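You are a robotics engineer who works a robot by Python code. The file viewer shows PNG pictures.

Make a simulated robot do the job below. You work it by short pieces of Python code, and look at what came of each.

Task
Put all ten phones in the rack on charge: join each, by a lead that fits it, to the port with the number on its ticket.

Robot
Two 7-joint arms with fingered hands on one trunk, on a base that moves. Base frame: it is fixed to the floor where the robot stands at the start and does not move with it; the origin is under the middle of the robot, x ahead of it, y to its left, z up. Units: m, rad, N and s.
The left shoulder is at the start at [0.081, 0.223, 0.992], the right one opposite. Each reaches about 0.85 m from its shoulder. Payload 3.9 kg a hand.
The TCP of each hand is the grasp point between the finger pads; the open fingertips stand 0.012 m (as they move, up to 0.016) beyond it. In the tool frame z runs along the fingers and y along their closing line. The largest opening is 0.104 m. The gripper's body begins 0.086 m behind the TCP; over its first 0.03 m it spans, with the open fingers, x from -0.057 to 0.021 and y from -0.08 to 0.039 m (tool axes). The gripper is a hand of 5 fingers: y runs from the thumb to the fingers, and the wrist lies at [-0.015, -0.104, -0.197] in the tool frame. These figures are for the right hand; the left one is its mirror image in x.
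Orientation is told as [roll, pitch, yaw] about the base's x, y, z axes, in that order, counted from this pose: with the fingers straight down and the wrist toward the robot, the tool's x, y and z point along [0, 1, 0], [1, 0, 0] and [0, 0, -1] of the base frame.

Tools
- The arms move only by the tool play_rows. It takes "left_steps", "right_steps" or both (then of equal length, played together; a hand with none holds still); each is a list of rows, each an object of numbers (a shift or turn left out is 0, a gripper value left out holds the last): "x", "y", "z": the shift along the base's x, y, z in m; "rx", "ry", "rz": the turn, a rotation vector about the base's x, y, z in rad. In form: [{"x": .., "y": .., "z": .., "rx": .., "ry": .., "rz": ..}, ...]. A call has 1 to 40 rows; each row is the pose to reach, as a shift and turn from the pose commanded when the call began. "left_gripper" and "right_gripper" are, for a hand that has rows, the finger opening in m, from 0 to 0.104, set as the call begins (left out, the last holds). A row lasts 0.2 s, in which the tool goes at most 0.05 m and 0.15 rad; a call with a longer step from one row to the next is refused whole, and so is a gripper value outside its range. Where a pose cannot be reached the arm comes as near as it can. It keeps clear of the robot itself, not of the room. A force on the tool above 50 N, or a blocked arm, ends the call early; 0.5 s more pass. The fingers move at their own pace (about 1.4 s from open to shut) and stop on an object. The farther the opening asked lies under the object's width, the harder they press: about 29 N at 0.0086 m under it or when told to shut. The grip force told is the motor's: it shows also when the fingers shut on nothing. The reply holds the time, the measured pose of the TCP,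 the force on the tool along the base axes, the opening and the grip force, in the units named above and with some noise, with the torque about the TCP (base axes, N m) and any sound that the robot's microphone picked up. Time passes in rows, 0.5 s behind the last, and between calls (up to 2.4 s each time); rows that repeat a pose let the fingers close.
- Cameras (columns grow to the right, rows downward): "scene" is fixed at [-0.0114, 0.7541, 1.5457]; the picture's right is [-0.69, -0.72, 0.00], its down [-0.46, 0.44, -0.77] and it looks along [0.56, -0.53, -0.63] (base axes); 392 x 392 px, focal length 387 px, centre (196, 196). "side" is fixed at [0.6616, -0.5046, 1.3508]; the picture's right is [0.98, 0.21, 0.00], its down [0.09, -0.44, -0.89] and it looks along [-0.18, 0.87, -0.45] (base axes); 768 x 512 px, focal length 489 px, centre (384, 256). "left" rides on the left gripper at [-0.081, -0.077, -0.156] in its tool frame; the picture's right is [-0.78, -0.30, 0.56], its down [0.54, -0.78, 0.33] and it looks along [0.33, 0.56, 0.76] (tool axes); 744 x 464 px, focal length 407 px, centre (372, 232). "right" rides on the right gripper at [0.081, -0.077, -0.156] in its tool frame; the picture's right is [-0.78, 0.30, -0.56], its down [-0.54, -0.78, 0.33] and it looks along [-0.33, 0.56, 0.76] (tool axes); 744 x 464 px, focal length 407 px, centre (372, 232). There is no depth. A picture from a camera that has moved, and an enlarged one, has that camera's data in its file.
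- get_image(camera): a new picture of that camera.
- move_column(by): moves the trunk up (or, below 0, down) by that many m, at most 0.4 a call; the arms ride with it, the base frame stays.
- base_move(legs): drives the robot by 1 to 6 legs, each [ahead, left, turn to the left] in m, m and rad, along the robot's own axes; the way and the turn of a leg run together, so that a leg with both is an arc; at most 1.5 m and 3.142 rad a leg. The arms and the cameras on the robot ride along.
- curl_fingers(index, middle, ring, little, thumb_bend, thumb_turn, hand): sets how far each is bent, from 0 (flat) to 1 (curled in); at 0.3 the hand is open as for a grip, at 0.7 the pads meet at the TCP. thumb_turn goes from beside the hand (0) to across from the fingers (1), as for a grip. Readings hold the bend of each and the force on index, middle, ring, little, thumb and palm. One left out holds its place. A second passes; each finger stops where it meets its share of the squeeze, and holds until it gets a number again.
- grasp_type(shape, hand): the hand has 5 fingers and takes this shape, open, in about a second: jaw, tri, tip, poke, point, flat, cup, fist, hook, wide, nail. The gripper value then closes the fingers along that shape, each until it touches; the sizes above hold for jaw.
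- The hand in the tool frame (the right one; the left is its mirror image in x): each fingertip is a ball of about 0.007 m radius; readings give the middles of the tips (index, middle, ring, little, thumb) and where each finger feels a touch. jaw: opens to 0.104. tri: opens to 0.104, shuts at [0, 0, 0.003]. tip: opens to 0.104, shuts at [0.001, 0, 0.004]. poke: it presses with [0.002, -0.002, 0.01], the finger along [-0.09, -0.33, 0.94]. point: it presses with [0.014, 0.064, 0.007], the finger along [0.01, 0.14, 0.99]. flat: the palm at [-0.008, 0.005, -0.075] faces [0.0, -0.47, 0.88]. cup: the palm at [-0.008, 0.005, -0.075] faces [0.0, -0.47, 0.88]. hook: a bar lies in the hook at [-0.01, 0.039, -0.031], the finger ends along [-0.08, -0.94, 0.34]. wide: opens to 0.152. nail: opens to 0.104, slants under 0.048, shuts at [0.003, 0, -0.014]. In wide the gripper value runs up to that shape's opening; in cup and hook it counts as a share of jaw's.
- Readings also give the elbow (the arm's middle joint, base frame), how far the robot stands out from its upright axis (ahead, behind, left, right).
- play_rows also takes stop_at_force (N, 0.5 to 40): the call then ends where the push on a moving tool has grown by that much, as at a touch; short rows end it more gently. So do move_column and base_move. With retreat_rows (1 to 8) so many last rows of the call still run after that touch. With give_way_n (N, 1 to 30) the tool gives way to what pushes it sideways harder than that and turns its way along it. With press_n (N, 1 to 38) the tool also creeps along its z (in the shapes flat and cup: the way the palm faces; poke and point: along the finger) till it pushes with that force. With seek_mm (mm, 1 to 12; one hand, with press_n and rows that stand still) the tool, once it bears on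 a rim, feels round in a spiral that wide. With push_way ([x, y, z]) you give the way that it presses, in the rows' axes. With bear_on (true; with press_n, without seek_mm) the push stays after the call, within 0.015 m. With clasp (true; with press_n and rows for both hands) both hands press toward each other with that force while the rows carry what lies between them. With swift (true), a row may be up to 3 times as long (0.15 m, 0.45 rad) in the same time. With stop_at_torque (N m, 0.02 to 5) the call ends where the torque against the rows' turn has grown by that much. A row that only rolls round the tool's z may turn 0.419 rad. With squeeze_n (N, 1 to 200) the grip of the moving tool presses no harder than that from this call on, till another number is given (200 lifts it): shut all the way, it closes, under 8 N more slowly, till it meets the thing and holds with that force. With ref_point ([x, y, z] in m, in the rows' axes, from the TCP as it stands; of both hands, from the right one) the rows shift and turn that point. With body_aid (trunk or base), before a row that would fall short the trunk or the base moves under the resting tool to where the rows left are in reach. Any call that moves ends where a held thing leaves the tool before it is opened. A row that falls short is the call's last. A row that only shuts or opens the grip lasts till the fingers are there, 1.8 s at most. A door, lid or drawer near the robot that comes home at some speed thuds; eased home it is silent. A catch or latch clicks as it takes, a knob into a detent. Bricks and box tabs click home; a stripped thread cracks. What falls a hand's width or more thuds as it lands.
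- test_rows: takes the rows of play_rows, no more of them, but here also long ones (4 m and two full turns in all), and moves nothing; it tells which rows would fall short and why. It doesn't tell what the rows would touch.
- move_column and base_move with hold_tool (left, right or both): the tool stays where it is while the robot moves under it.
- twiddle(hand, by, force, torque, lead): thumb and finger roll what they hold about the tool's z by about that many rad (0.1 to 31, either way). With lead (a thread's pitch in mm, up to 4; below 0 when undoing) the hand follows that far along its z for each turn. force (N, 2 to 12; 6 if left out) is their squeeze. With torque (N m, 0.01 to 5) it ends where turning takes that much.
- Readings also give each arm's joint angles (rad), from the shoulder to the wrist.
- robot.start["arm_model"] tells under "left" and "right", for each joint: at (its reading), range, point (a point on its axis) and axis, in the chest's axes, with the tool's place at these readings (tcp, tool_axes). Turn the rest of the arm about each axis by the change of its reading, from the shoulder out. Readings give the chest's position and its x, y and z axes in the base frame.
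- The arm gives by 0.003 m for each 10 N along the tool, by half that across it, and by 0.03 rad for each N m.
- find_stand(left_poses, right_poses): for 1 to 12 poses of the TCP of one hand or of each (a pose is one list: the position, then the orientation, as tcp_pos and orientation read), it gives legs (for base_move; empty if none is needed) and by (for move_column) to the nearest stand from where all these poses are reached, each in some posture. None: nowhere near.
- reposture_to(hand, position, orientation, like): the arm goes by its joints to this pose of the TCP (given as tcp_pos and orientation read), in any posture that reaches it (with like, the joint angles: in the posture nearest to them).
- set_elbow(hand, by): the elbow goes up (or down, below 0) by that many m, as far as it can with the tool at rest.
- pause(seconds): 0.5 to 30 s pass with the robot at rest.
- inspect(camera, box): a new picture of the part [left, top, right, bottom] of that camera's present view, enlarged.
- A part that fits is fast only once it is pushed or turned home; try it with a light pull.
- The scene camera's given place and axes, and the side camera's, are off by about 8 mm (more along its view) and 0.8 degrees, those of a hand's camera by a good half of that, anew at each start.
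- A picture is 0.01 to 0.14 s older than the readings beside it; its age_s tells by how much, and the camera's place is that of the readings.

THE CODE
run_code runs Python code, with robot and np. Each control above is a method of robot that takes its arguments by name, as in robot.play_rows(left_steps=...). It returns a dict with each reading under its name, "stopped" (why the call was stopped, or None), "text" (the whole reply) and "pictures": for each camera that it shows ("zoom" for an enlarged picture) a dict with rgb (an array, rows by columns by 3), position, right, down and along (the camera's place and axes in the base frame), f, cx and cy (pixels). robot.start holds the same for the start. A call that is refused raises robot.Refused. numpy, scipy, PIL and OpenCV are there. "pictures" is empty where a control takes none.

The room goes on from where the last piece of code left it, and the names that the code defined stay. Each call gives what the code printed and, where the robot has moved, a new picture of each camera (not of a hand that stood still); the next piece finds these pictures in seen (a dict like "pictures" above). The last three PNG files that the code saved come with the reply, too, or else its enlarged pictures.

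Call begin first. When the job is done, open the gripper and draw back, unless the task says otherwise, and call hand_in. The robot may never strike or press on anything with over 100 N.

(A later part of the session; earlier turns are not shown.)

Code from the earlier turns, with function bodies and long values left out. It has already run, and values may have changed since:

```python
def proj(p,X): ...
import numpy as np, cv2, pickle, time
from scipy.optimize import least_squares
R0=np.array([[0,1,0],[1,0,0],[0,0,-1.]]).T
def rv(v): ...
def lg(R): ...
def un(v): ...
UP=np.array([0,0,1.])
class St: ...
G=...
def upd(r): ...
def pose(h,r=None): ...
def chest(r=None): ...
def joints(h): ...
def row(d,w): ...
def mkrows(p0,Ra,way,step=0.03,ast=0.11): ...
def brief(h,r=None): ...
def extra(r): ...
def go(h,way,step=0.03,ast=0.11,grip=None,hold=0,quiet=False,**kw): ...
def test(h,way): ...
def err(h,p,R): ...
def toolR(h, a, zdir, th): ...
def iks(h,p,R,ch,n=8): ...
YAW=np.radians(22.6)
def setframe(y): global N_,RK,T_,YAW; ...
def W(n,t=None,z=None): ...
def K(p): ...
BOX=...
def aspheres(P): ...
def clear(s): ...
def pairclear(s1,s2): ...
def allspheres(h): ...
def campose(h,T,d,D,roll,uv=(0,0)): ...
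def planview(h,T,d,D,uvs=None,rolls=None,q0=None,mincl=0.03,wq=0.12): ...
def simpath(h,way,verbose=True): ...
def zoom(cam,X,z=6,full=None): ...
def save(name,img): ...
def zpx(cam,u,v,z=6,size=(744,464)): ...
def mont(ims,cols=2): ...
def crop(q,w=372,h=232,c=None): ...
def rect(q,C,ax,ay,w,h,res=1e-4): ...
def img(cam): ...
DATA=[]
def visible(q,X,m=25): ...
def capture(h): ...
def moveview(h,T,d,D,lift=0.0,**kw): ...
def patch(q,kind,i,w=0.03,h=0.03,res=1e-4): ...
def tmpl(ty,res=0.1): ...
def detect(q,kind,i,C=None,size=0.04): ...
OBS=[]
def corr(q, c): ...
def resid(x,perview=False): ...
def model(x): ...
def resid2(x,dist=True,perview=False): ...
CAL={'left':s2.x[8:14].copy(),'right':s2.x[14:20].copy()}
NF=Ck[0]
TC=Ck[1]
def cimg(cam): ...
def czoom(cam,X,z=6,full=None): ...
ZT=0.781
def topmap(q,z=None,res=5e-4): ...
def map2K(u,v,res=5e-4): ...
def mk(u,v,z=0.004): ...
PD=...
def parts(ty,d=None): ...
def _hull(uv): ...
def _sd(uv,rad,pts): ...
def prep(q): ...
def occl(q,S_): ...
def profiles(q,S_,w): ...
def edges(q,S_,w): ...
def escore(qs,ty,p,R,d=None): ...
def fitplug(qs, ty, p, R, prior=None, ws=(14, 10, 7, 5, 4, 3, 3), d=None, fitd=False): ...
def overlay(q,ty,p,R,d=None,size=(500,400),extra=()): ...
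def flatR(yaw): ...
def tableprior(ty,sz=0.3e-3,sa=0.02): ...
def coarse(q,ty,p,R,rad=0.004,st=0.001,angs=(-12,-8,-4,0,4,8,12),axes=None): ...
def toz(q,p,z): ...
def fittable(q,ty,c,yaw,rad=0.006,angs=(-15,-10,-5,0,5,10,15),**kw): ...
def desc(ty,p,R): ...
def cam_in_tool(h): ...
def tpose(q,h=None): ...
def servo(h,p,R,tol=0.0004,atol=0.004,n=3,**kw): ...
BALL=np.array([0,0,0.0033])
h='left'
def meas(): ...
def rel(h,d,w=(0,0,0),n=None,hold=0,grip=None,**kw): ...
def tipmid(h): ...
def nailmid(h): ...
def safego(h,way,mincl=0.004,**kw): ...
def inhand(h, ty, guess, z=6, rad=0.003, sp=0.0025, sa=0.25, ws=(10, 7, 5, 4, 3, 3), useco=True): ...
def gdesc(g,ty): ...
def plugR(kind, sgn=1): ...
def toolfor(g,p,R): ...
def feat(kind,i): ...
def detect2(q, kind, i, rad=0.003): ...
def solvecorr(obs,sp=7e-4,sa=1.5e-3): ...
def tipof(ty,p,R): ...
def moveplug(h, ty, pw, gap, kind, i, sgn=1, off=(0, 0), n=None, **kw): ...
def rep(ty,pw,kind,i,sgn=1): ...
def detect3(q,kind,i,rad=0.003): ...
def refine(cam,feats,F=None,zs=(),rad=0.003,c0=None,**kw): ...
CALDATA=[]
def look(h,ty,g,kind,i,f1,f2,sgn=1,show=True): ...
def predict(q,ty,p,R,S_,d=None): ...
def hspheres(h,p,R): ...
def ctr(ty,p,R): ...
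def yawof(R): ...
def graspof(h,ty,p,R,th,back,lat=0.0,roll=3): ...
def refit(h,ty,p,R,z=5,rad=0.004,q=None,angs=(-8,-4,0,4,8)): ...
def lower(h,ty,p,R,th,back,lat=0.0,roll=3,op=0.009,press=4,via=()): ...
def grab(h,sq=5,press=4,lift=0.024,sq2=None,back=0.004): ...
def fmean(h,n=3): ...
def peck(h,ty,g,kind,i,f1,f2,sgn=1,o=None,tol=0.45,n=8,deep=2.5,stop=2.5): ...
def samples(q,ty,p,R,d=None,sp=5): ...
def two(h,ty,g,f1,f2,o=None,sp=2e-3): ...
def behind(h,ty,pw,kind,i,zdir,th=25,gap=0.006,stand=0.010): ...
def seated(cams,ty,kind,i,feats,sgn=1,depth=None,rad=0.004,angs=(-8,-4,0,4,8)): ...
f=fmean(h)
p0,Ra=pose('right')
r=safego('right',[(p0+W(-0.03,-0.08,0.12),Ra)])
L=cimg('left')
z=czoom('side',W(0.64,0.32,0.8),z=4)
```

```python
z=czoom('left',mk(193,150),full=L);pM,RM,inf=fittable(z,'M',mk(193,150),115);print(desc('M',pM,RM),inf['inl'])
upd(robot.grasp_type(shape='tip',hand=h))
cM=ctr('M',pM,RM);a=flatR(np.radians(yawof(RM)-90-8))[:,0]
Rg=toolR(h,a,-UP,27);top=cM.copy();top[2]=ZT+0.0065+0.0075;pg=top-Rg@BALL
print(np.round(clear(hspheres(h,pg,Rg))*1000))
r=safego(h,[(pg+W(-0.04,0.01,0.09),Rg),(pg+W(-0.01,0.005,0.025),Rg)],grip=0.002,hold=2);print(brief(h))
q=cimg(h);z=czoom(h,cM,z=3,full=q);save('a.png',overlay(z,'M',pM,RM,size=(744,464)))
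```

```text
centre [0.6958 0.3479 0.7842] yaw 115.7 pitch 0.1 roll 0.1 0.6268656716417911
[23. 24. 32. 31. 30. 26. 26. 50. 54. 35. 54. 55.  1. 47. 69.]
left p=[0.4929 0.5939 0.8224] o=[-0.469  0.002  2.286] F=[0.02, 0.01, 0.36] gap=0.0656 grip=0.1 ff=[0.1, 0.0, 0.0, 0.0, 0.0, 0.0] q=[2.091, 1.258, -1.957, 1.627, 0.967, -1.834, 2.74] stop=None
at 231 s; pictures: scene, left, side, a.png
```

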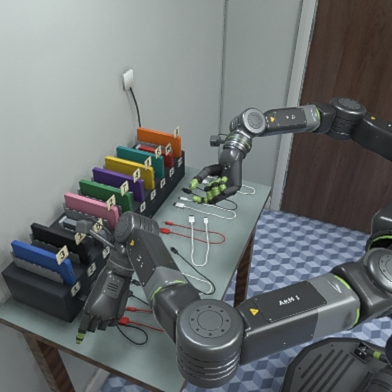

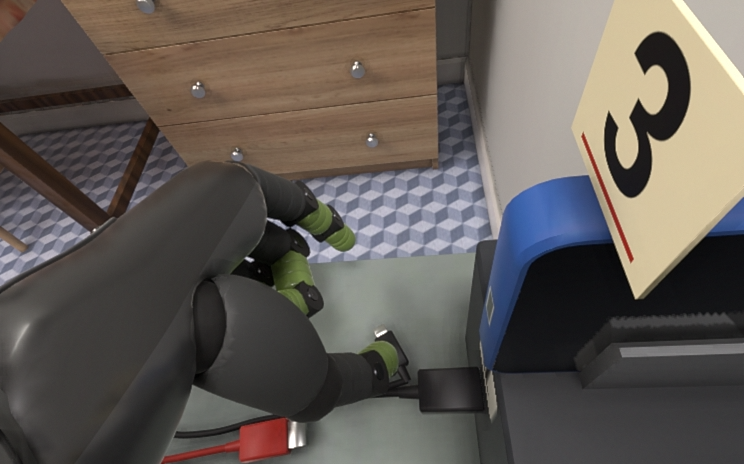

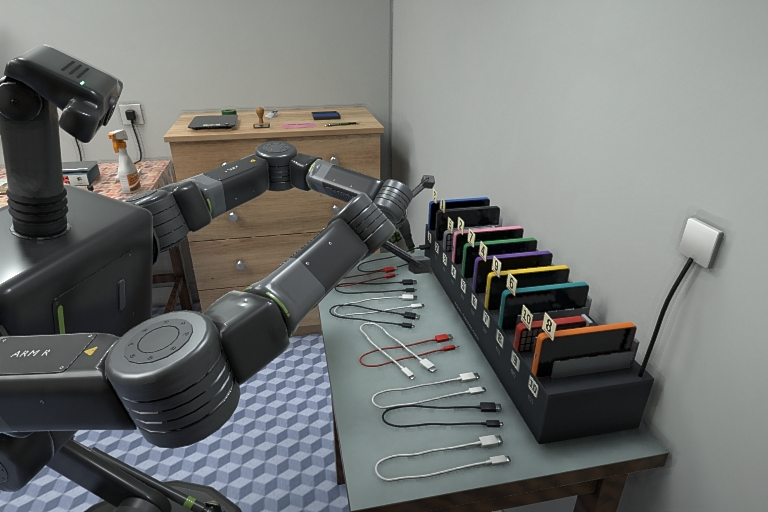

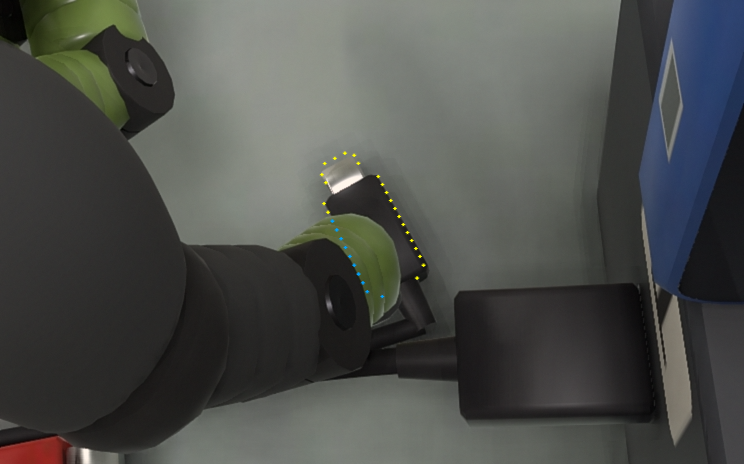

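```python
print(G.r['left_fingertips'],G.r['left_bend'])
Rg=toolR(h,a,-UP,34);pg=top-Rg@BALL;print(np.round(clear(hspheres(h,pg,Rg))*1000))
r=safego(h,[(pg+W(-0.01,0.005,0.025),Rg)],grip=0.002,hold=8);print(brief(h),r['left_fingertips'])
```

```text
[[0.0002, 0.048, 0.0053], [0.0091, -0.0041, -0.0476], [0.0249, -0.0073, -0.0557], [0.0365, -0.0084, -0.0617], [-0.0004, -0.022, 0.0018]] [0.37, 0.94, 0.96, 0.97, 0.52, 1.0]
[23. 23. 29. 25. 22. 26. 27. 42. 65. 43. 70. 72. 22. 45. 76.]
left p=[0.4883 0.5947 0.8213] o=[-0.595 -0.004  2.288] F=[-0.01, -0.09, -0.04] gap=0.0 grip=10.7 ff=[0.0, 0.0, 0.0, 0.0, 0.0, 0.0] q=[2.075, 1.3, -1.965, 1.73, 0.862, -1.827, 2.859] stop=None [[-0.0016, 0.0063, 0.0042], [0.0099, -0.002, -0.0586], [0.0255, -0.0052, -0.0648], [0.036, -0.0055, -0.07], [0.0001, -0.0035, 0.0032]]
at 235 s; pictures: scene, left, side
```

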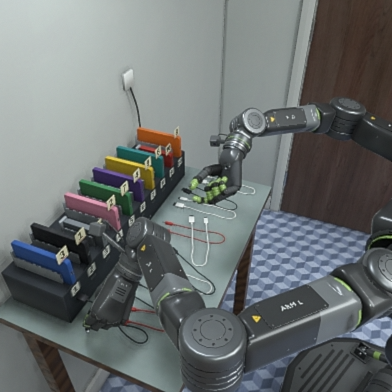

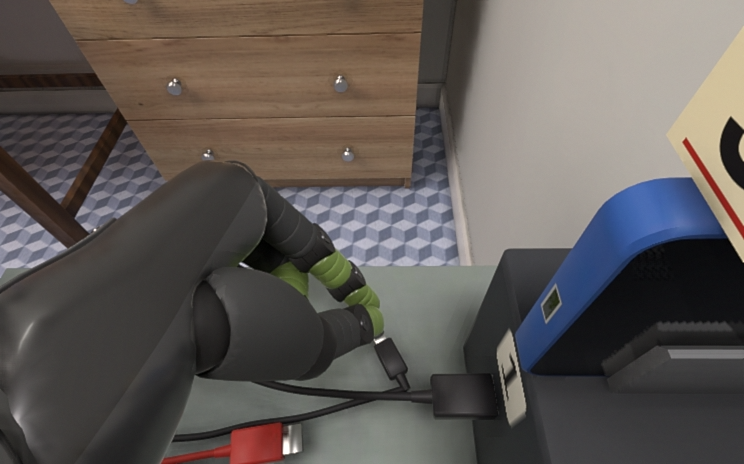

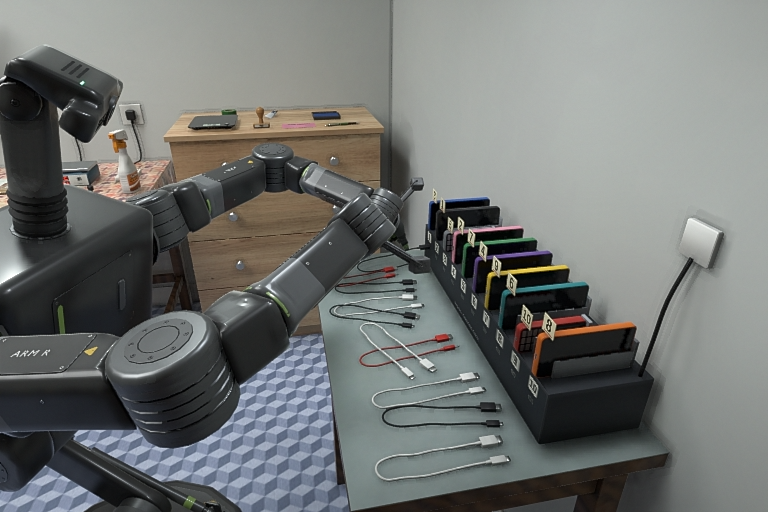

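```python
pg=top-Rg@(BALL+[0,0.001,0])
pt,Rt=tpose(cimg(h));rel(h,pg+UP*0.007-pt,n=4,hold=1)
r=rel(h,[0,0,0],n=1,hold=7,press_n=3,push_way=[0,0,-1]);pt,Rt=tpose(cimg(h));print(K(pt-pg)*1000,r['left_finger forces'],r.get('left_touch'),r.get('left_mean force'))
a1=czoom(h,cM,z=3)
r=rel(h,W(-0.05,0.008,0),[0,0,-0.75],n=16,press_n=3,push_way=[0,0,-1]);print(brief(h),r.get('left_touch'))
a2=czoom(h,pose(h)[0],z=3)
save('a.png',mont([a1,a2]))
```

```text
[-2.0519 -2.4893  0.8338] [0.0, 0.0, 0.0, 0.0, 0.0, 0.0] None [0.25, -0.04, 0.31]
left p=[0.4513 0.5771 0.7927] o=[-0.599  0.001  1.535] F=[0.7, 0.5, 3.5] gap=0.0 grip=11.6 ff=[0.0, 0.1, 0.0, 0.0, 0.1, 0.0] q=[1.995, 1.773, -1.913, 2.07, 0.614, -1.216, 2.265] stop=None None
at 242 s; pictures: scene, left, side, a.png
```

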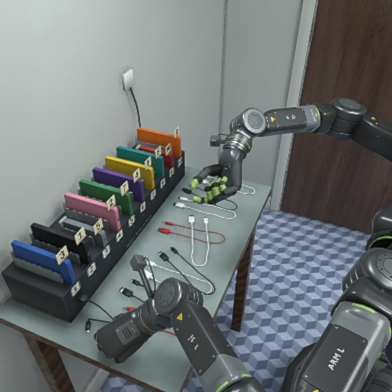

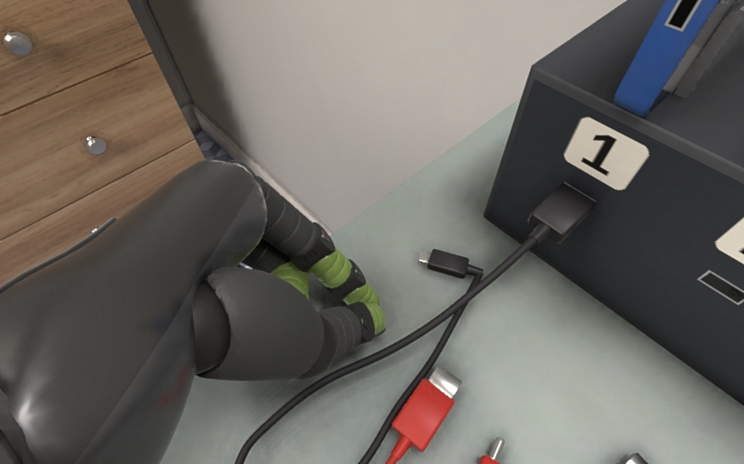

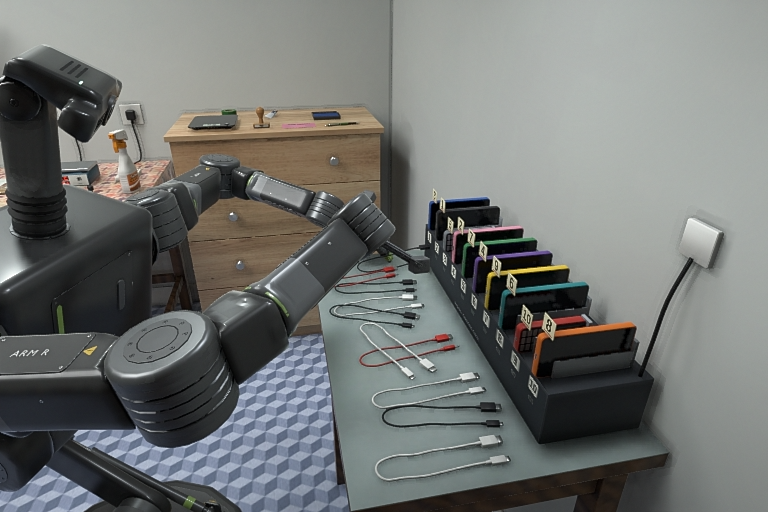

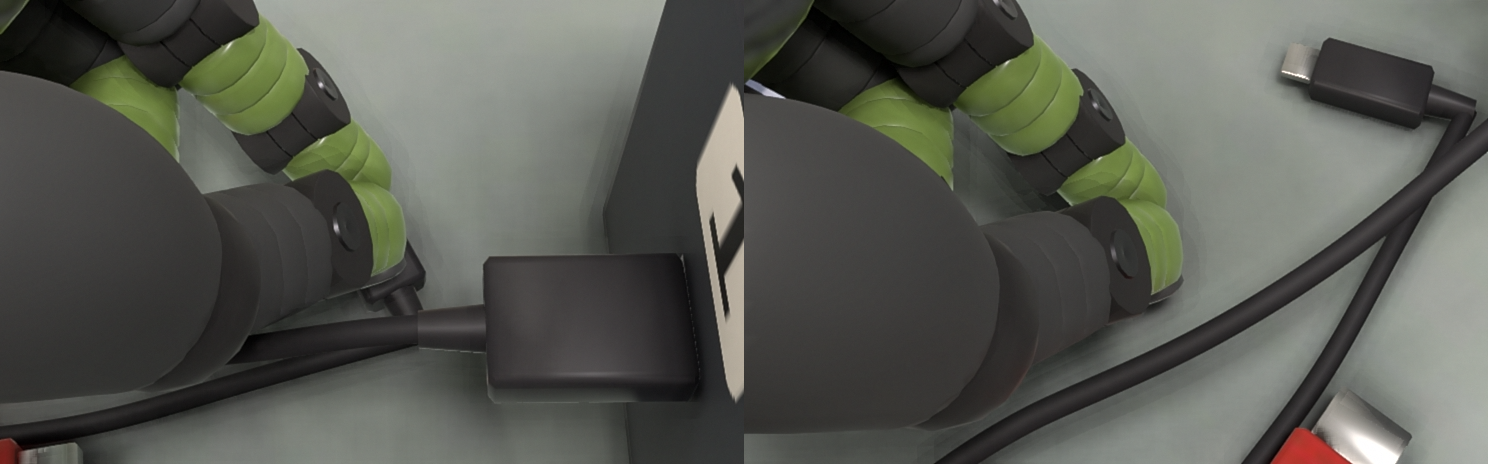

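```python
rel(h,UP*0.03,n=3)
def uncorr(q,c):
    R2=np.array([q['right'],q['down'],q['along']]).T;Rc=R2@rv(c[3:]).T;o=dict(q);o.update(position=q['position']-Rc@c[:3],right=Rc[:,0],down=Rc[:,1],along=Rc[:,2]);return o
V=[]
for k,v in enumerate(DATA):V.append((v['h'],[({kk:q[kk] for kk in('position','right','down','along','f','cx','cy')},feat(kind,i),uv) for k2,kind,i,uv,q in OBS if k2==k]))
seenp=[]
for cam,c,obs in CALDATA:
    p=obs[0][0]['position']
    if sum(np.linalg.norm(p-s)<0.01 for s in seenp)>=2:continue
    seenp.append(p);V.append((cam,[(uncorr(q,c),X,uv) for q,X,uv in obs]))
print(len(V),[v[0][0] for v in V])
Cc=W(NF,TC,0.83)
def resid3(x):
    c={'left':x[:6],'right':x[6:12]};r=[];Rk=rv(UP*x[15])
    for k,(hh,obs) in enumerate(V):
        e=x[16+6*k:22+6*k]
        for q,X,uv in obs:r.append((proj(corr(corr(q,c[hh]),e),Cc+Rk@(X-Cc)+W(x[12:15]))-uv)/0.4)
    r.append(x[16:]/np.tile([0.8e-3]*3+[1.5e-3]*3,len(V)));return np.concatenate(r)
x0=np.r_[CAL['left'],CAL['right'],np.zeros(4+6*len(V))]
s3=least_squares(resid3,x0,x_scale=1e-3,max_nfev=15,loss='soft_l1',f_scale=2)
cov=np.linalg.inv(s3.jac.T@s3.jac)
print(x0[:12]*1000);print(s3.x[:16]*1000);print(np.sqrt(np.diag(cov))[:16]*1000)
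print(np.round(s3.x[16:].reshape(-1,6)[14:]*1000,1))
```

```text
18 ['l', 'r', 'r', 'r', 'r', 'r', 'r', 'r', 'l', 'l', 'l', 'l', 'l', 'l', 'r', 'l', 'r', 'l']
[ 4.9649 -2.1971 -1.371   7.6441 -1.7844  0.0273  0.3275 -5.4153  1.2794  6.3122 -1.5932  2.4077]
[ 4.8354 -2.0007 -1.4347  7.8385 -1.9106 -0.3526  0.5559 -5.9841  1.6426  6.4862 -1.4981  2.5427  0.3412  0.1872  0.3327  0.2085]
[0.38   0.354  0.5245 0.7096 0.6813 0.6306 0.4744 0.3691 0.4811 0.6962 0.6902 0.6582 0.406  0.3311 0.3951 0.626 ]
[[ 1.5 -0.2  1.   0.   0.6  0. ]
 [ 0.8 -0.4  0.2  0.2  0.2 -0. ]
 [-0.1 -1.4  0.   0.4 -0.1  0.2]
 [ 0.3  0.8 -1.  -0.2  0.1 -0.1]]
at 243 s; pictures: scene, left, side
```

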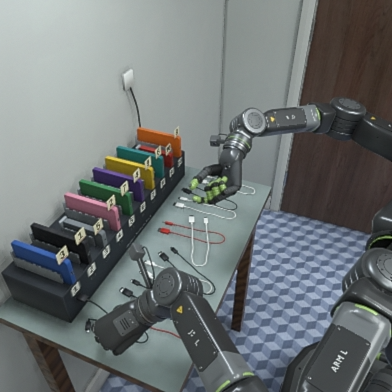

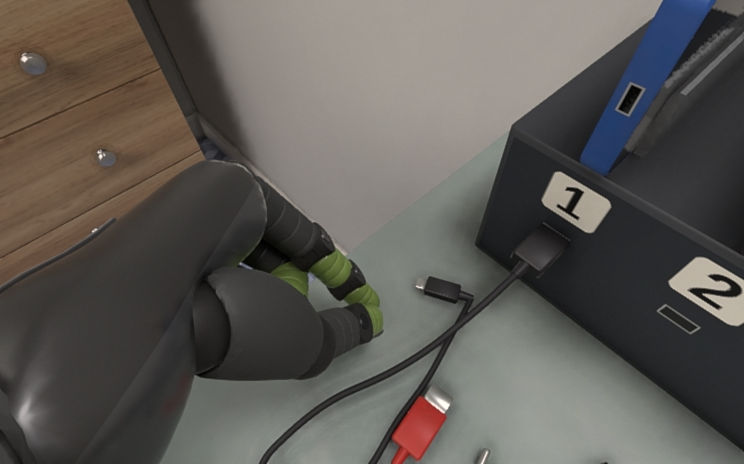

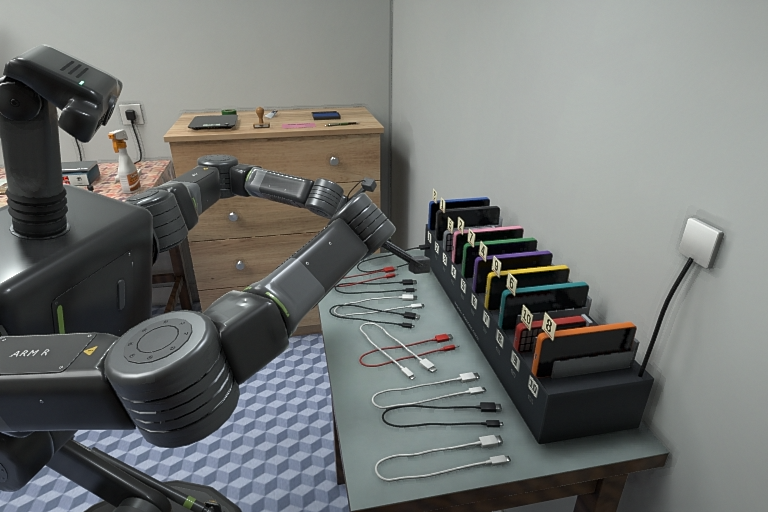

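```python
CAL['left']=s3.x[:6].copy();CAL['right']=s3.x[6:12].copy()
F=cimg('left');c,inf=refine('left',[('P',2),('S',1)],F,rad=0.005);print(inf)
X=mk(279,272);z1=corr(czoom('left',X,z=4,full=F),c)
F2=cimg('right');c2,inf=refine('right',[('P',2),('P',3),('P',4),('S',2),('S',3),('S',4)],F2,rad=0.007);print(inf);z2=corr(czoom('right',X,full=F2),c2);z3=czoom('side',X)
p,R,inf=fittable(z1,'A',X,8);print(desc('A',p,R))
p,R,inf=fitplug([z1,z2,z3],'A',p,R,ws=(12,8,5,4,3));print(desc('A',p,R),inf)
save('a.png',mont([overlay(z,'A',p,R) for z in(z1,z2,z3)],3))
```

```text
([('P2', 87, [-21.4, -17.7]), ('S1', 103, [-29.6, -27.7])], np.float64(0.0), [1.9, 1.3, 0.6, -0.1, 0.3, 0.7])
([('P2', 68, [-4.7, 9.8]), ('P3', 75, [-6.4, 10.8]), ('P4', 69, [-8.2, 12.0]), ('S2', 64, [-4.1, 11.6]), ('S3', 114, [-5.6, 12.7]), ('S4', 100, [-7.9, 15.4])], np.float64(0.3), [-0.2, -1.2, 0.7, 0.3, 0.6, 1.5])
centre [0.6325 0.3039 0.7848] yaw 9.4 pitch 0.0 roll 1.5
centre [0.633  0.304  0.7828] yaw 9.3 pitch 0.4 roll 0.3 {'d': array([24. , 16. ,  8. ,  9. , 12. ,  4.5,  1.1]), 'n': 260, 'inl': 0.9384615384615385, 'score': np.float32(14.206426)}
at 243 s; pictures: a.png
```

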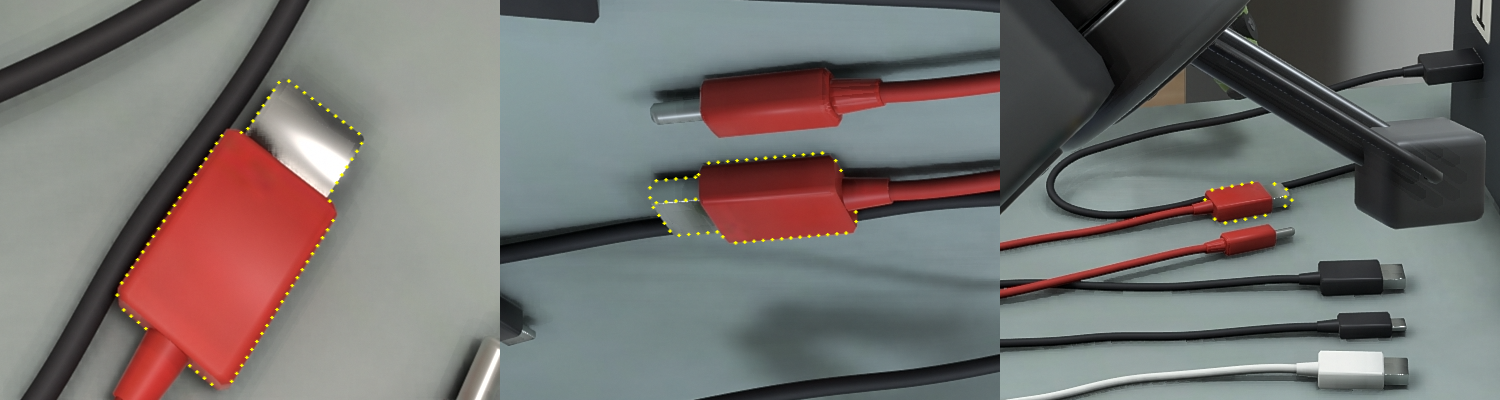

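```python
ZT=0.7789;BOX[0][1][2]=ZT
z=corr(czoom('left',cM,z=5,full=F),c);pM,RM,inf=fittable(z,'M',cM,115);print(desc('M',pM,RM),inf['inl'])
cM=ctr('M',pM,RM);a=flatR(np.radians(yawof(RM)-90-8))[:,0]
Rg=toolR(h,a,-UP,34);top=cM.copy();top[2]=ZT+0.0065+0.0095;pg=top-Rg@(BALL+[0,0.001,0])
r=safego(h,[(pg+W(-0.01,0.005,0.025),Rg)],hold=1)
pt,Rt=tpose(cimg(h));rel(h,pg+UP*0.004-pt,n=4,hold=1)
def touchdown(h,press=3,tries=3):
    for k in range(tries):
        r=rel(h,[0,0,0],n=1,hold=6,press_n=press,push_way=[0,0,-1])
        if r[h+'_contact_force'][2]>0.55*press:break
    return r
r=touchdown(h);pt,Rt=tpose(cimg(h));print(K(pt-pg)*1000,r['left_finger forces'],r.get('left_touch'),r.get('left_mean force'))
a1=czoom(h,cM,z=3);a2=czoom('right',cM);save('a.png',mont([a1,a2]))
```

```text
centre [0.6963 0.3459 0.7822] yaw 116.3 pitch -0.0 roll -0.0 0.6310679611650486
[-0.5399 -0.2835  0.094 ] [0.0, 0.0, 0.0, 0.1, 0.1, 0.0] None [-0.03, 0.38, 1.57]
at 248 s; pictures: scene, left, side, a.png
```

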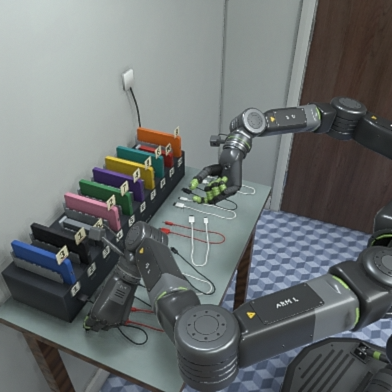

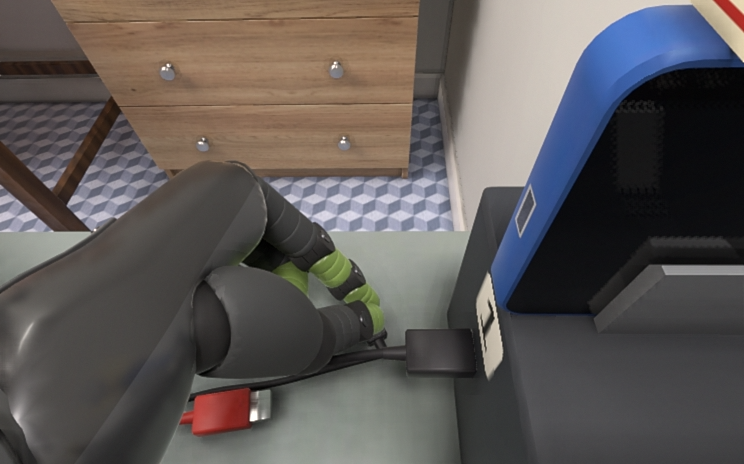

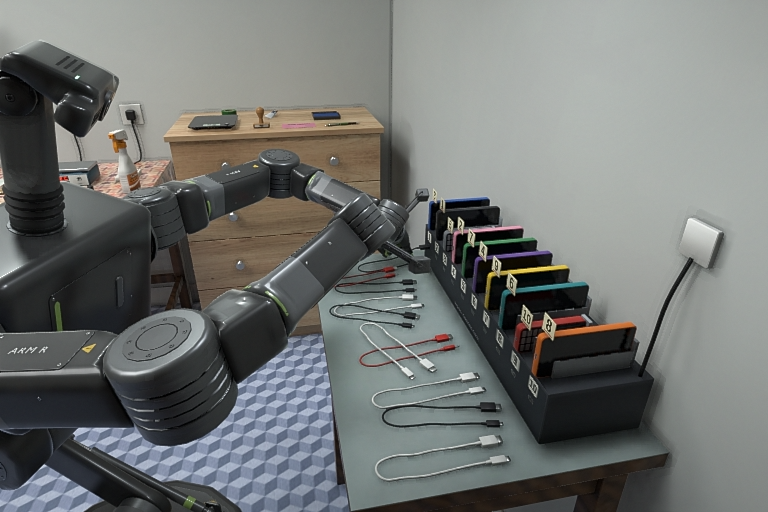

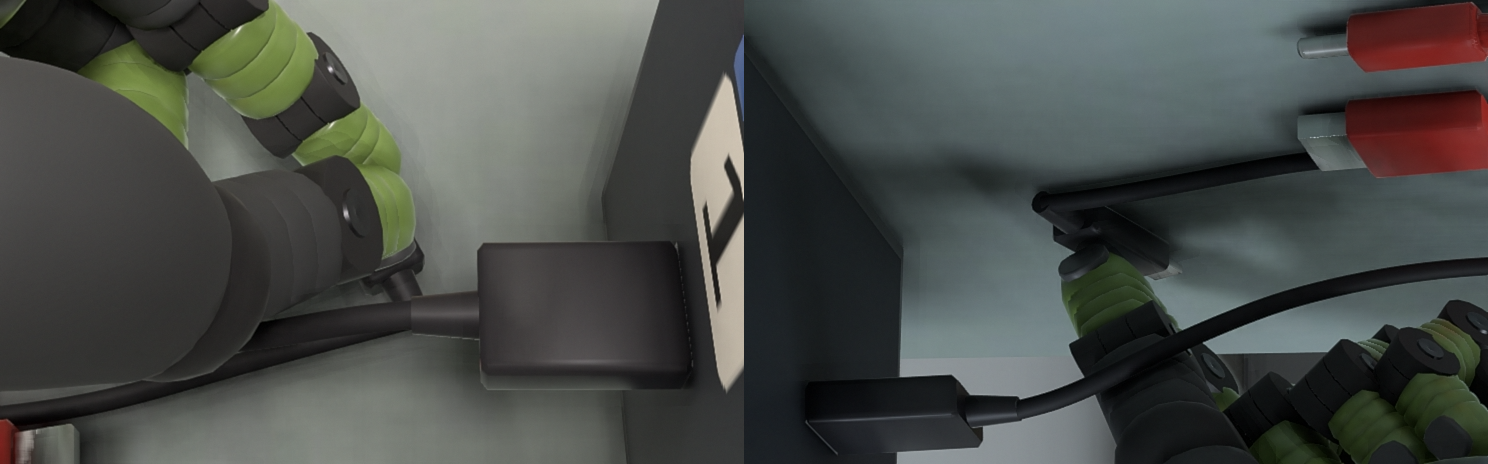

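```python
r=rel(h,W(-0.02,0.006,0),[0,0,-0.3],n=8,press_n=3,push_way=[0,0,-1]);print(brief(h))
a1=czoom('right',pose(h)[0],z=4)
r=rel(h,W(-0.025,0.008,0),[0,0,-0.45],n=10,press_n=3,push_way=[0,0,-1]);print(brief(h))
a2=czoom('right',pose(h)[0],z=4)
rel(h,UP*0.025,n=4,hold=2);a3=czoom('right',pose(h)[0]-UP*0.025,z=4)
save('a.png',mont([a1,a2,a3]))
```

```text
left p=[0.481  0.5887 0.7934] o=[-0.591 -0.002  1.994] F=[-0.3, 0.6, -0.6] gap=0.0 grip=11.6 ff=[0.1, 0.0, 0.0, 0.1, 0.0, 0.0] q=[1.859, 1.454, -1.82, 1.881, 0.693, -1.611, 2.693] stop=None
left p=[0.4565 0.586  0.7923] o=[-0.596  0.001  1.547] F=[0.8, 0.3, 3.6] gap=0.0 grip=11.2 ff=[0.1, 0.0, 0.1, 0.0, 0.1, 0.0] q=[1.824, 1.742, -1.789, 2.028, 0.623, -1.182, 2.299] stop=None
at 254 s; pictures: scene, left, side, a.png
```

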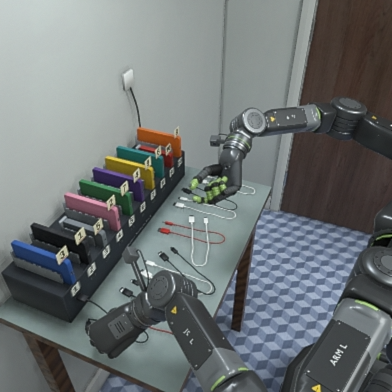

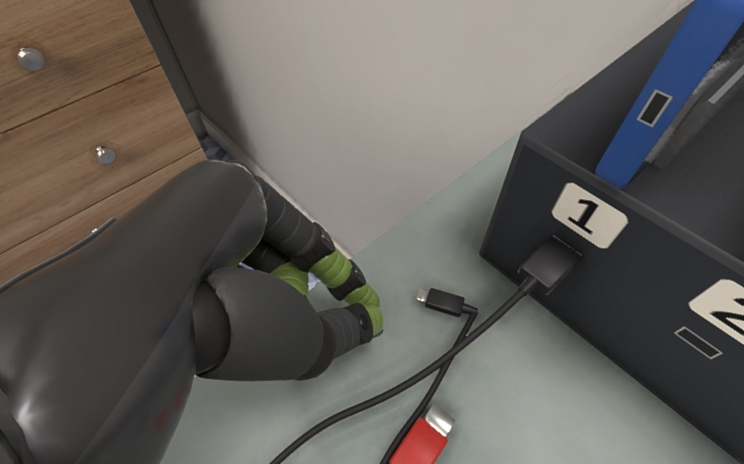

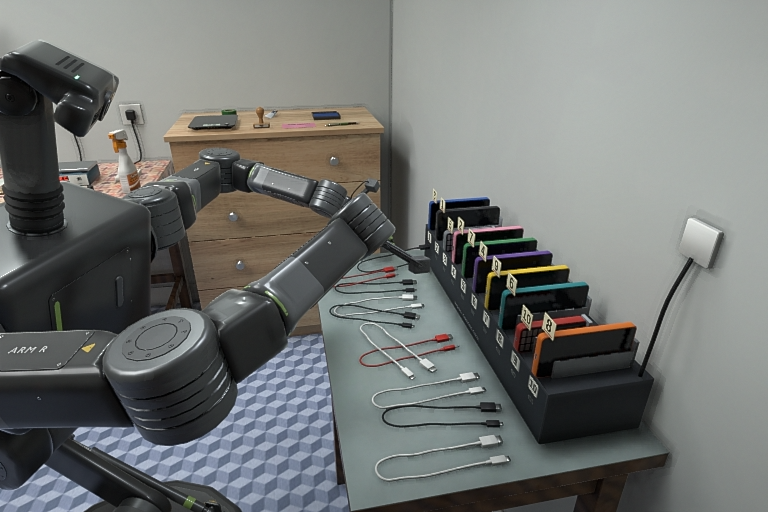

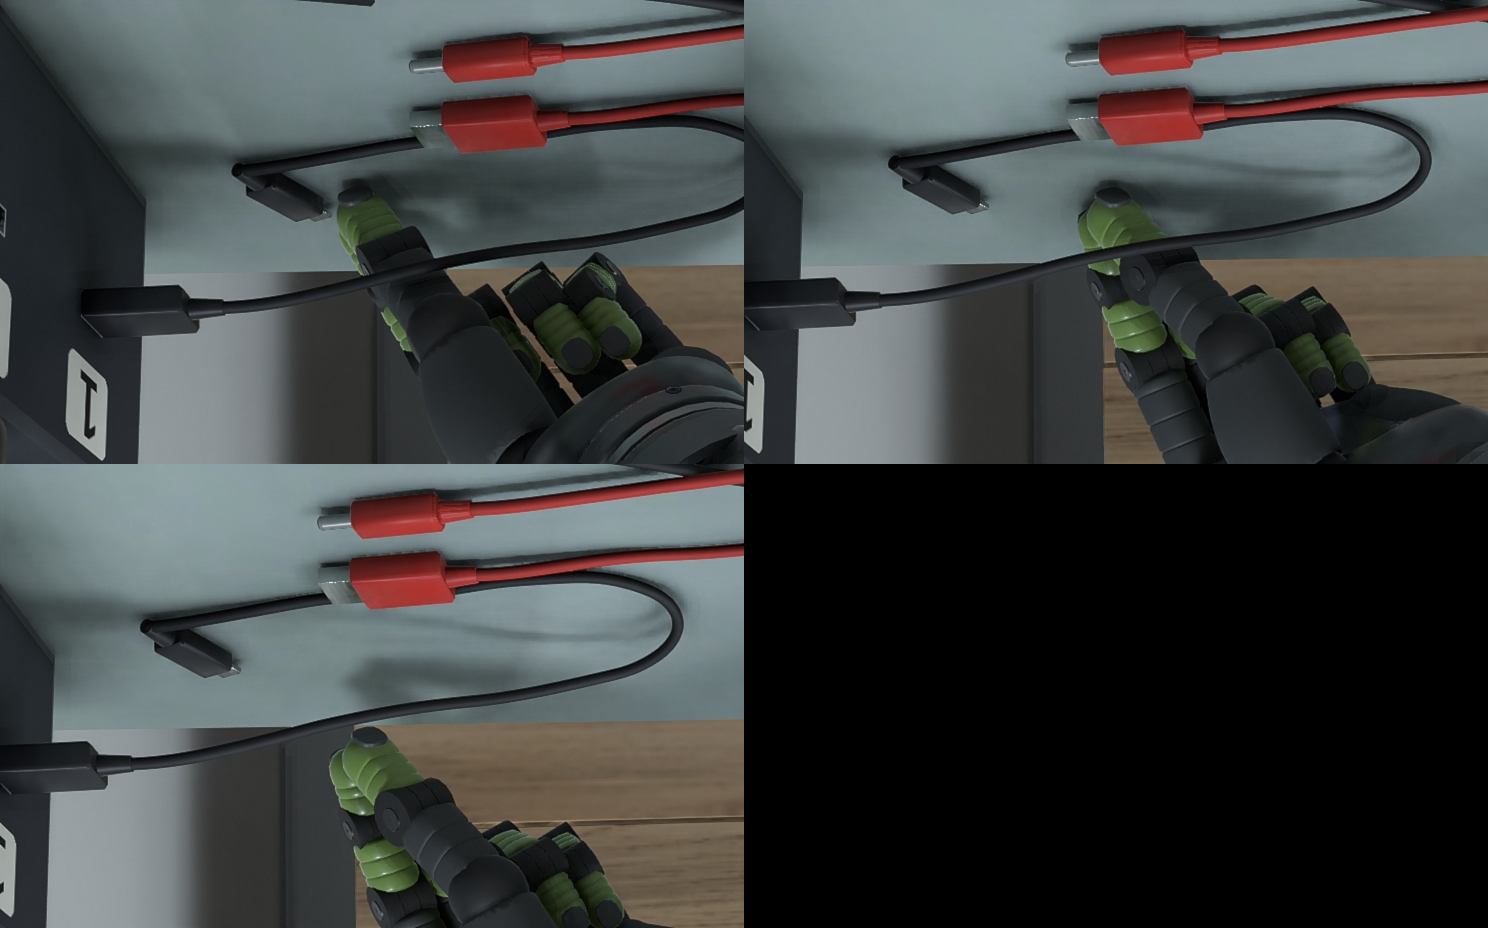

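```python
p0,Ra=pose(h);Rd=rv(UP*(YAW-0.15))@rv(np.array([0,-0.2,0]))@R0
r=safego(h,[(p0+W(-0.03,0,0.06),Ra),(W(0.58,0.35,0.90),Rd)],hold=1)
r=upd(robot.grasp_type(shape='point',hand=h));print(r['left_fingertips'],r['left_joint angles'])
F=cimg(h);z=czoom('left',cM,z=5,full=F);print(proj(F,cM))
```

```text
[[-0.0142, 0.0654, -0.0013], [0.0102, -0.0082, -0.0516], [0.0255, -0.01, -0.0571], [0.0369, -0.0101, -0.0609], [-0.0179, 0.0335, -0.0274]] [1.843, 1.995, -1.358, 2.066, 1.375, -1.002, 0.394]
[413.4389 257.7738]
at 259 s; pictures: scene, left, side, 765_zoom.png
```

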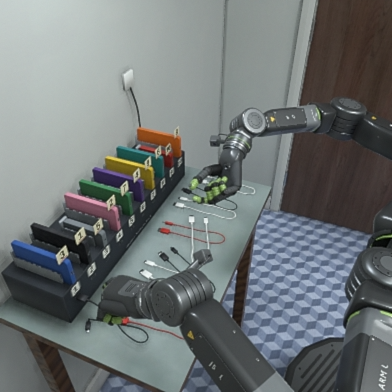

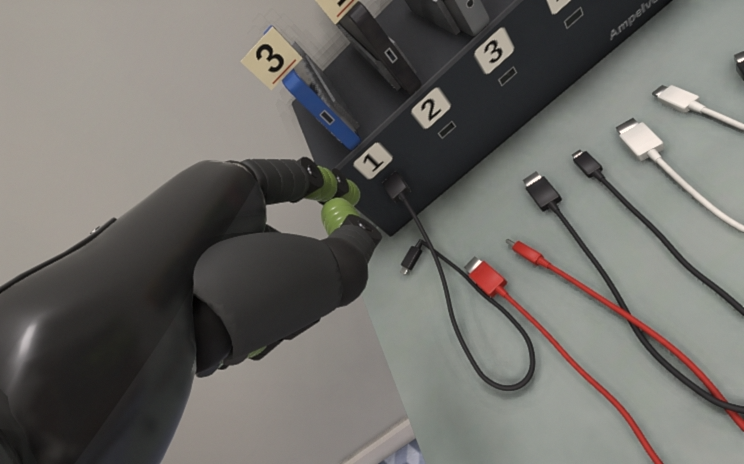

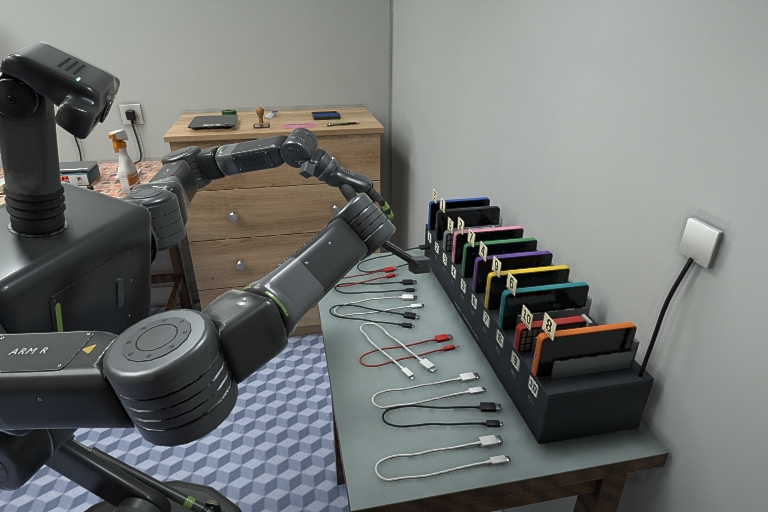

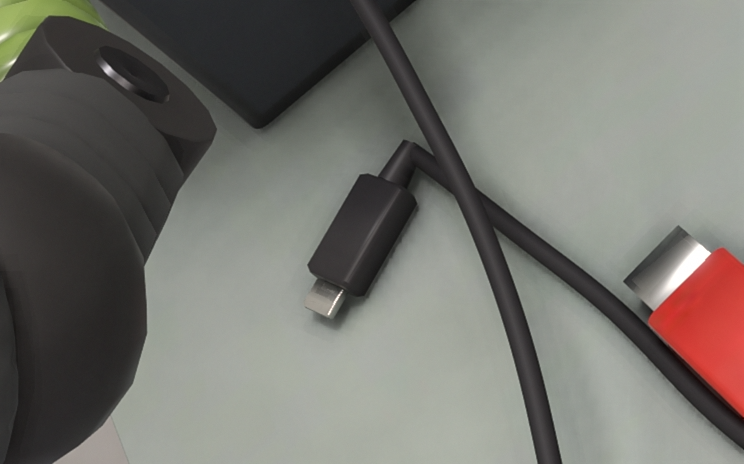

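```python
pM,RM,inf=fittable(z,'M',cM,115);print(desc('M',pM,RM));cM=ctr('M',pM,RM)
IDX=np.array(G.r['left_fingertips'][0]);Rd=rv(UP*(YAW+0.0))@rv(np.array([0,-0.17,0]))@R0
top=cM-RM[:,0]*0.001;top[2]=ZT+0.0065+0.007;pg=top-Rd@IDX
print(np.round(clear(hspheres(h,pg,Rd))*1000))
r=safego(h,[(pg+W(-0.005,0.004,0.03),Rd)],hold=1)
pt,Rt=tpose(cimg(h));rel(h,pg+UP*0.004-pt,n=4,hold=1)
r=touchdown(h);pt,Rt=tpose(cimg(h));print(K(pt-pg)*1000,r['left_finger forces'],r.get('left_touch'),r.get('left_mean force'))
a0=czoom('right',cM,z=4)
rp=(Rt@IDX).tolist()
r=rel(h,W(-0.02,0.006,0),[0,0,-0.3],n=8,press_n=3,push_way=[0,0,-1],ref_point=rp);print(brief(h))
a1=czoom('right',cM,z=4)
save('a.png',mont([a0,a1]))
```

```text
centre [0.6976 0.3475 0.7821] yaw 119.5 pitch 0.1 roll 0.4
[ 10.   5.  28.  35.  42.  16.   6.  52.  75.  48. 104. 128. 131.  40.  68.]
[ 2.1215 -0.822  -0.3875] [3.1, 0.0, 0.0, 0.0, 0.0, 0.1] [[-0.0142, 0.0624, 0.0051], None, None, None, None] [-0.35, 0.24, 1.01]
left p=[0.4227 0.6008 0.7816] o=[-0.001 -0.175  0.105] F=[0.7, -0.9, 3.6] gap=0.0961 grip=0.1 ff=[3.7, 0.1, 0.1, 0.1, 0.0, 0.0] q=[1.658, 1.89, -1.623, 1.765, 1.614, -0.555, -0.047] stop=None
at 266 s; pictures: scene, left, side, a.png
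```

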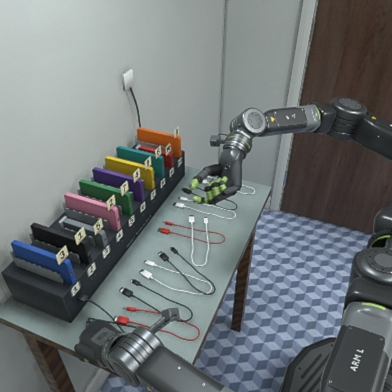

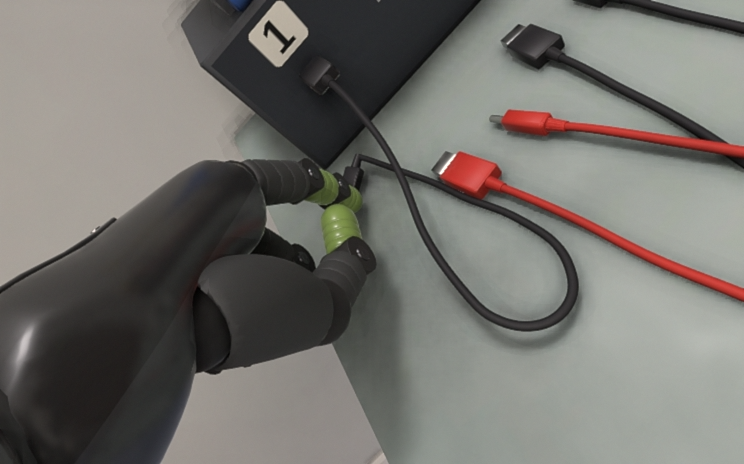

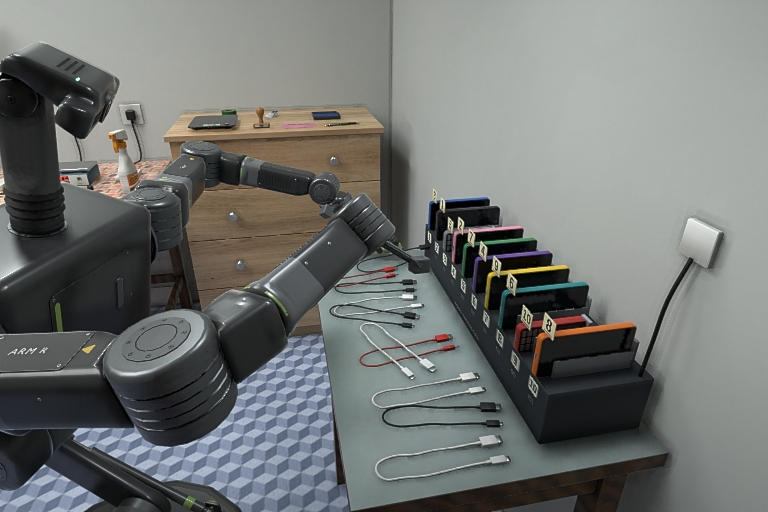

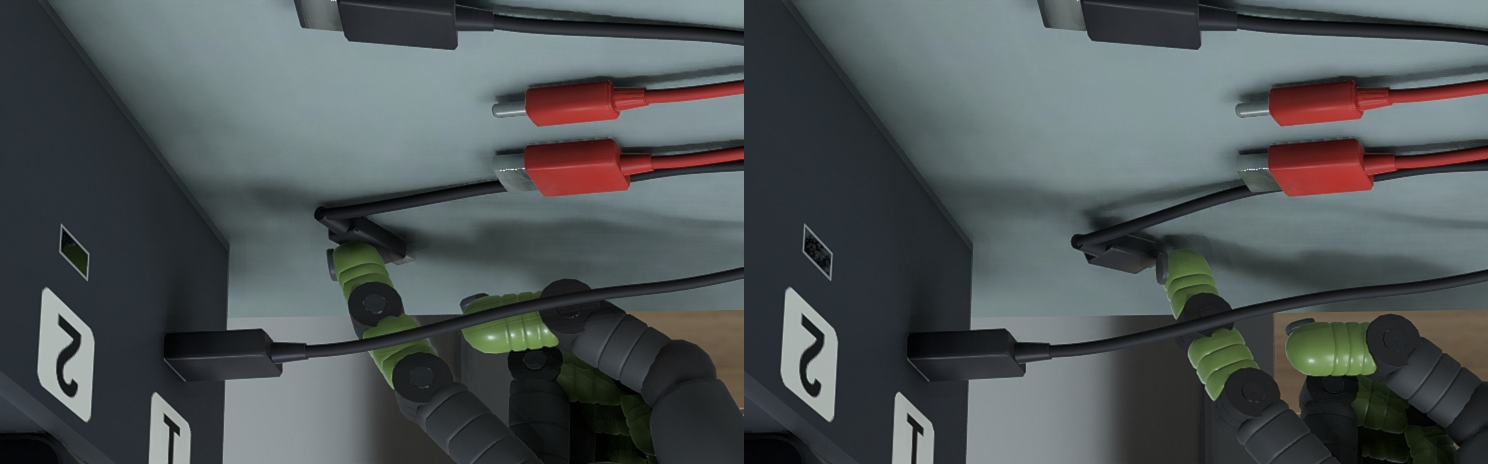

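```python
rel(h,W(-0.01,0,0.04),n=4,hold=1)
F=cimg(h);z=czoom('left',cM,z=5,full=F);pM,RM,inf=fittable(z,'M',cM,120,rad=0.008,angs=range(-25,26,5));print(desc('M',pM,RM),inf['inl']);cM=ctr('M',pM,RM)
save('a.png',overlay(z,'M',pM,RM))
```

```text
centre [0.6973 0.3476 0.7821] yaw 120.4 pitch -0.0 roll 0.4 0.6951219512195121
at 268 s; pictures: scene, left, side, a.png
```

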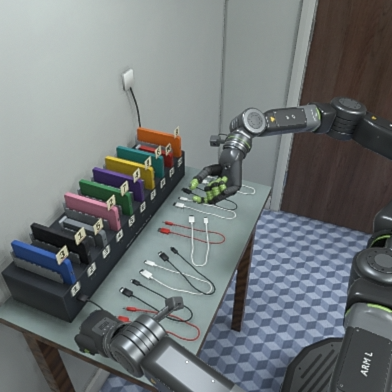

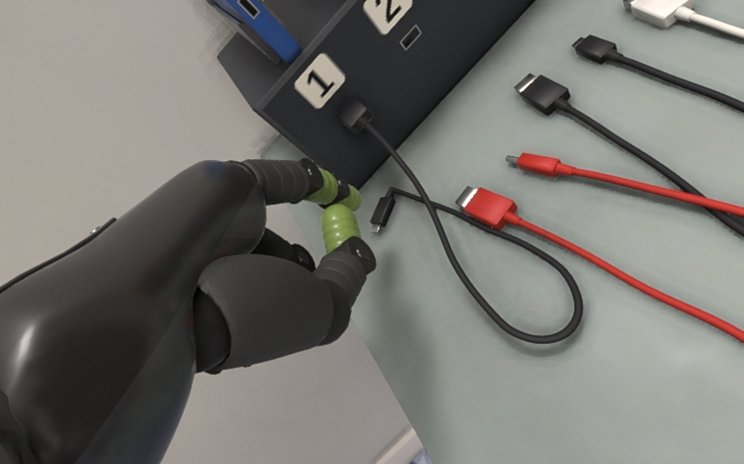

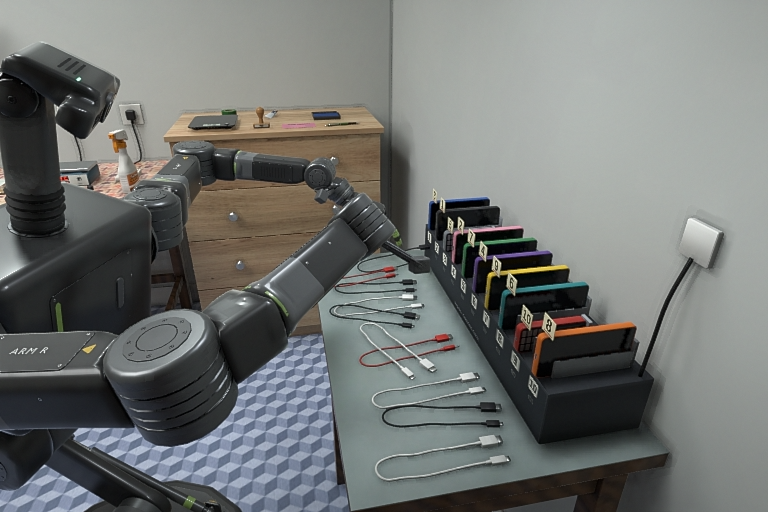

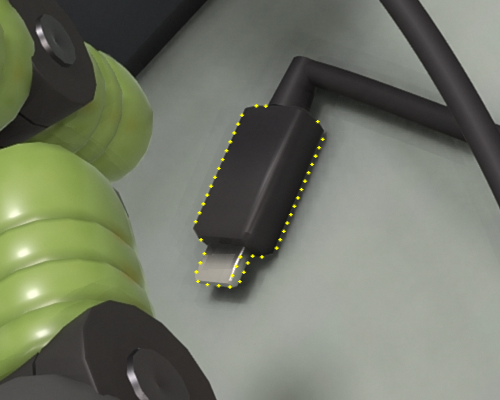

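```python
pt,Rt=tpose(cimg(h));Rd=Rt.copy()
pg=W(0.718,0.343,ZT+0.0075)-Rd@IDX
rel(h,pg+UP*0.02-pt,n=4,hold=1);pt,Rt=tpose(cimg(h));rel(h,pg+UP*0.003-pt,n=4,stop_at_force=3)
r=touchdown(h,2);pt,Rt=tpose(cimg(h));print(K(pt-pg)*1000,r['left_finger forces'],r.get('left_touch'))
ims=[czoom(h,cM,z=2.5)]
for k in range(3):
    r=rel(h,W(-0.014,-0.001,0),n=5,press_n=1.5,push_way=[0,0,-1]);print(K(np.array(r['left_contact_force'])),r['left_finger forces'][0]);ims.append(czoom(h,cM,z=2.5))
save('a.png',mont(ims))
```

```text
[-1.7019  0.5659 -0.9383] [1.6, 0.0, 0.1, 0.0, 0.1, 0.0] [[-0.0141, 0.0611, 0.005], None, None, None, None]
[1.7074 0.6818 2.7   ] 2.3
[ 0.9454 -0.0793  1.2   ] 2.0
[0.788  0.3147 2.7   ] 1.7
at 277 s; pictures: scene, left, side, a.png
```

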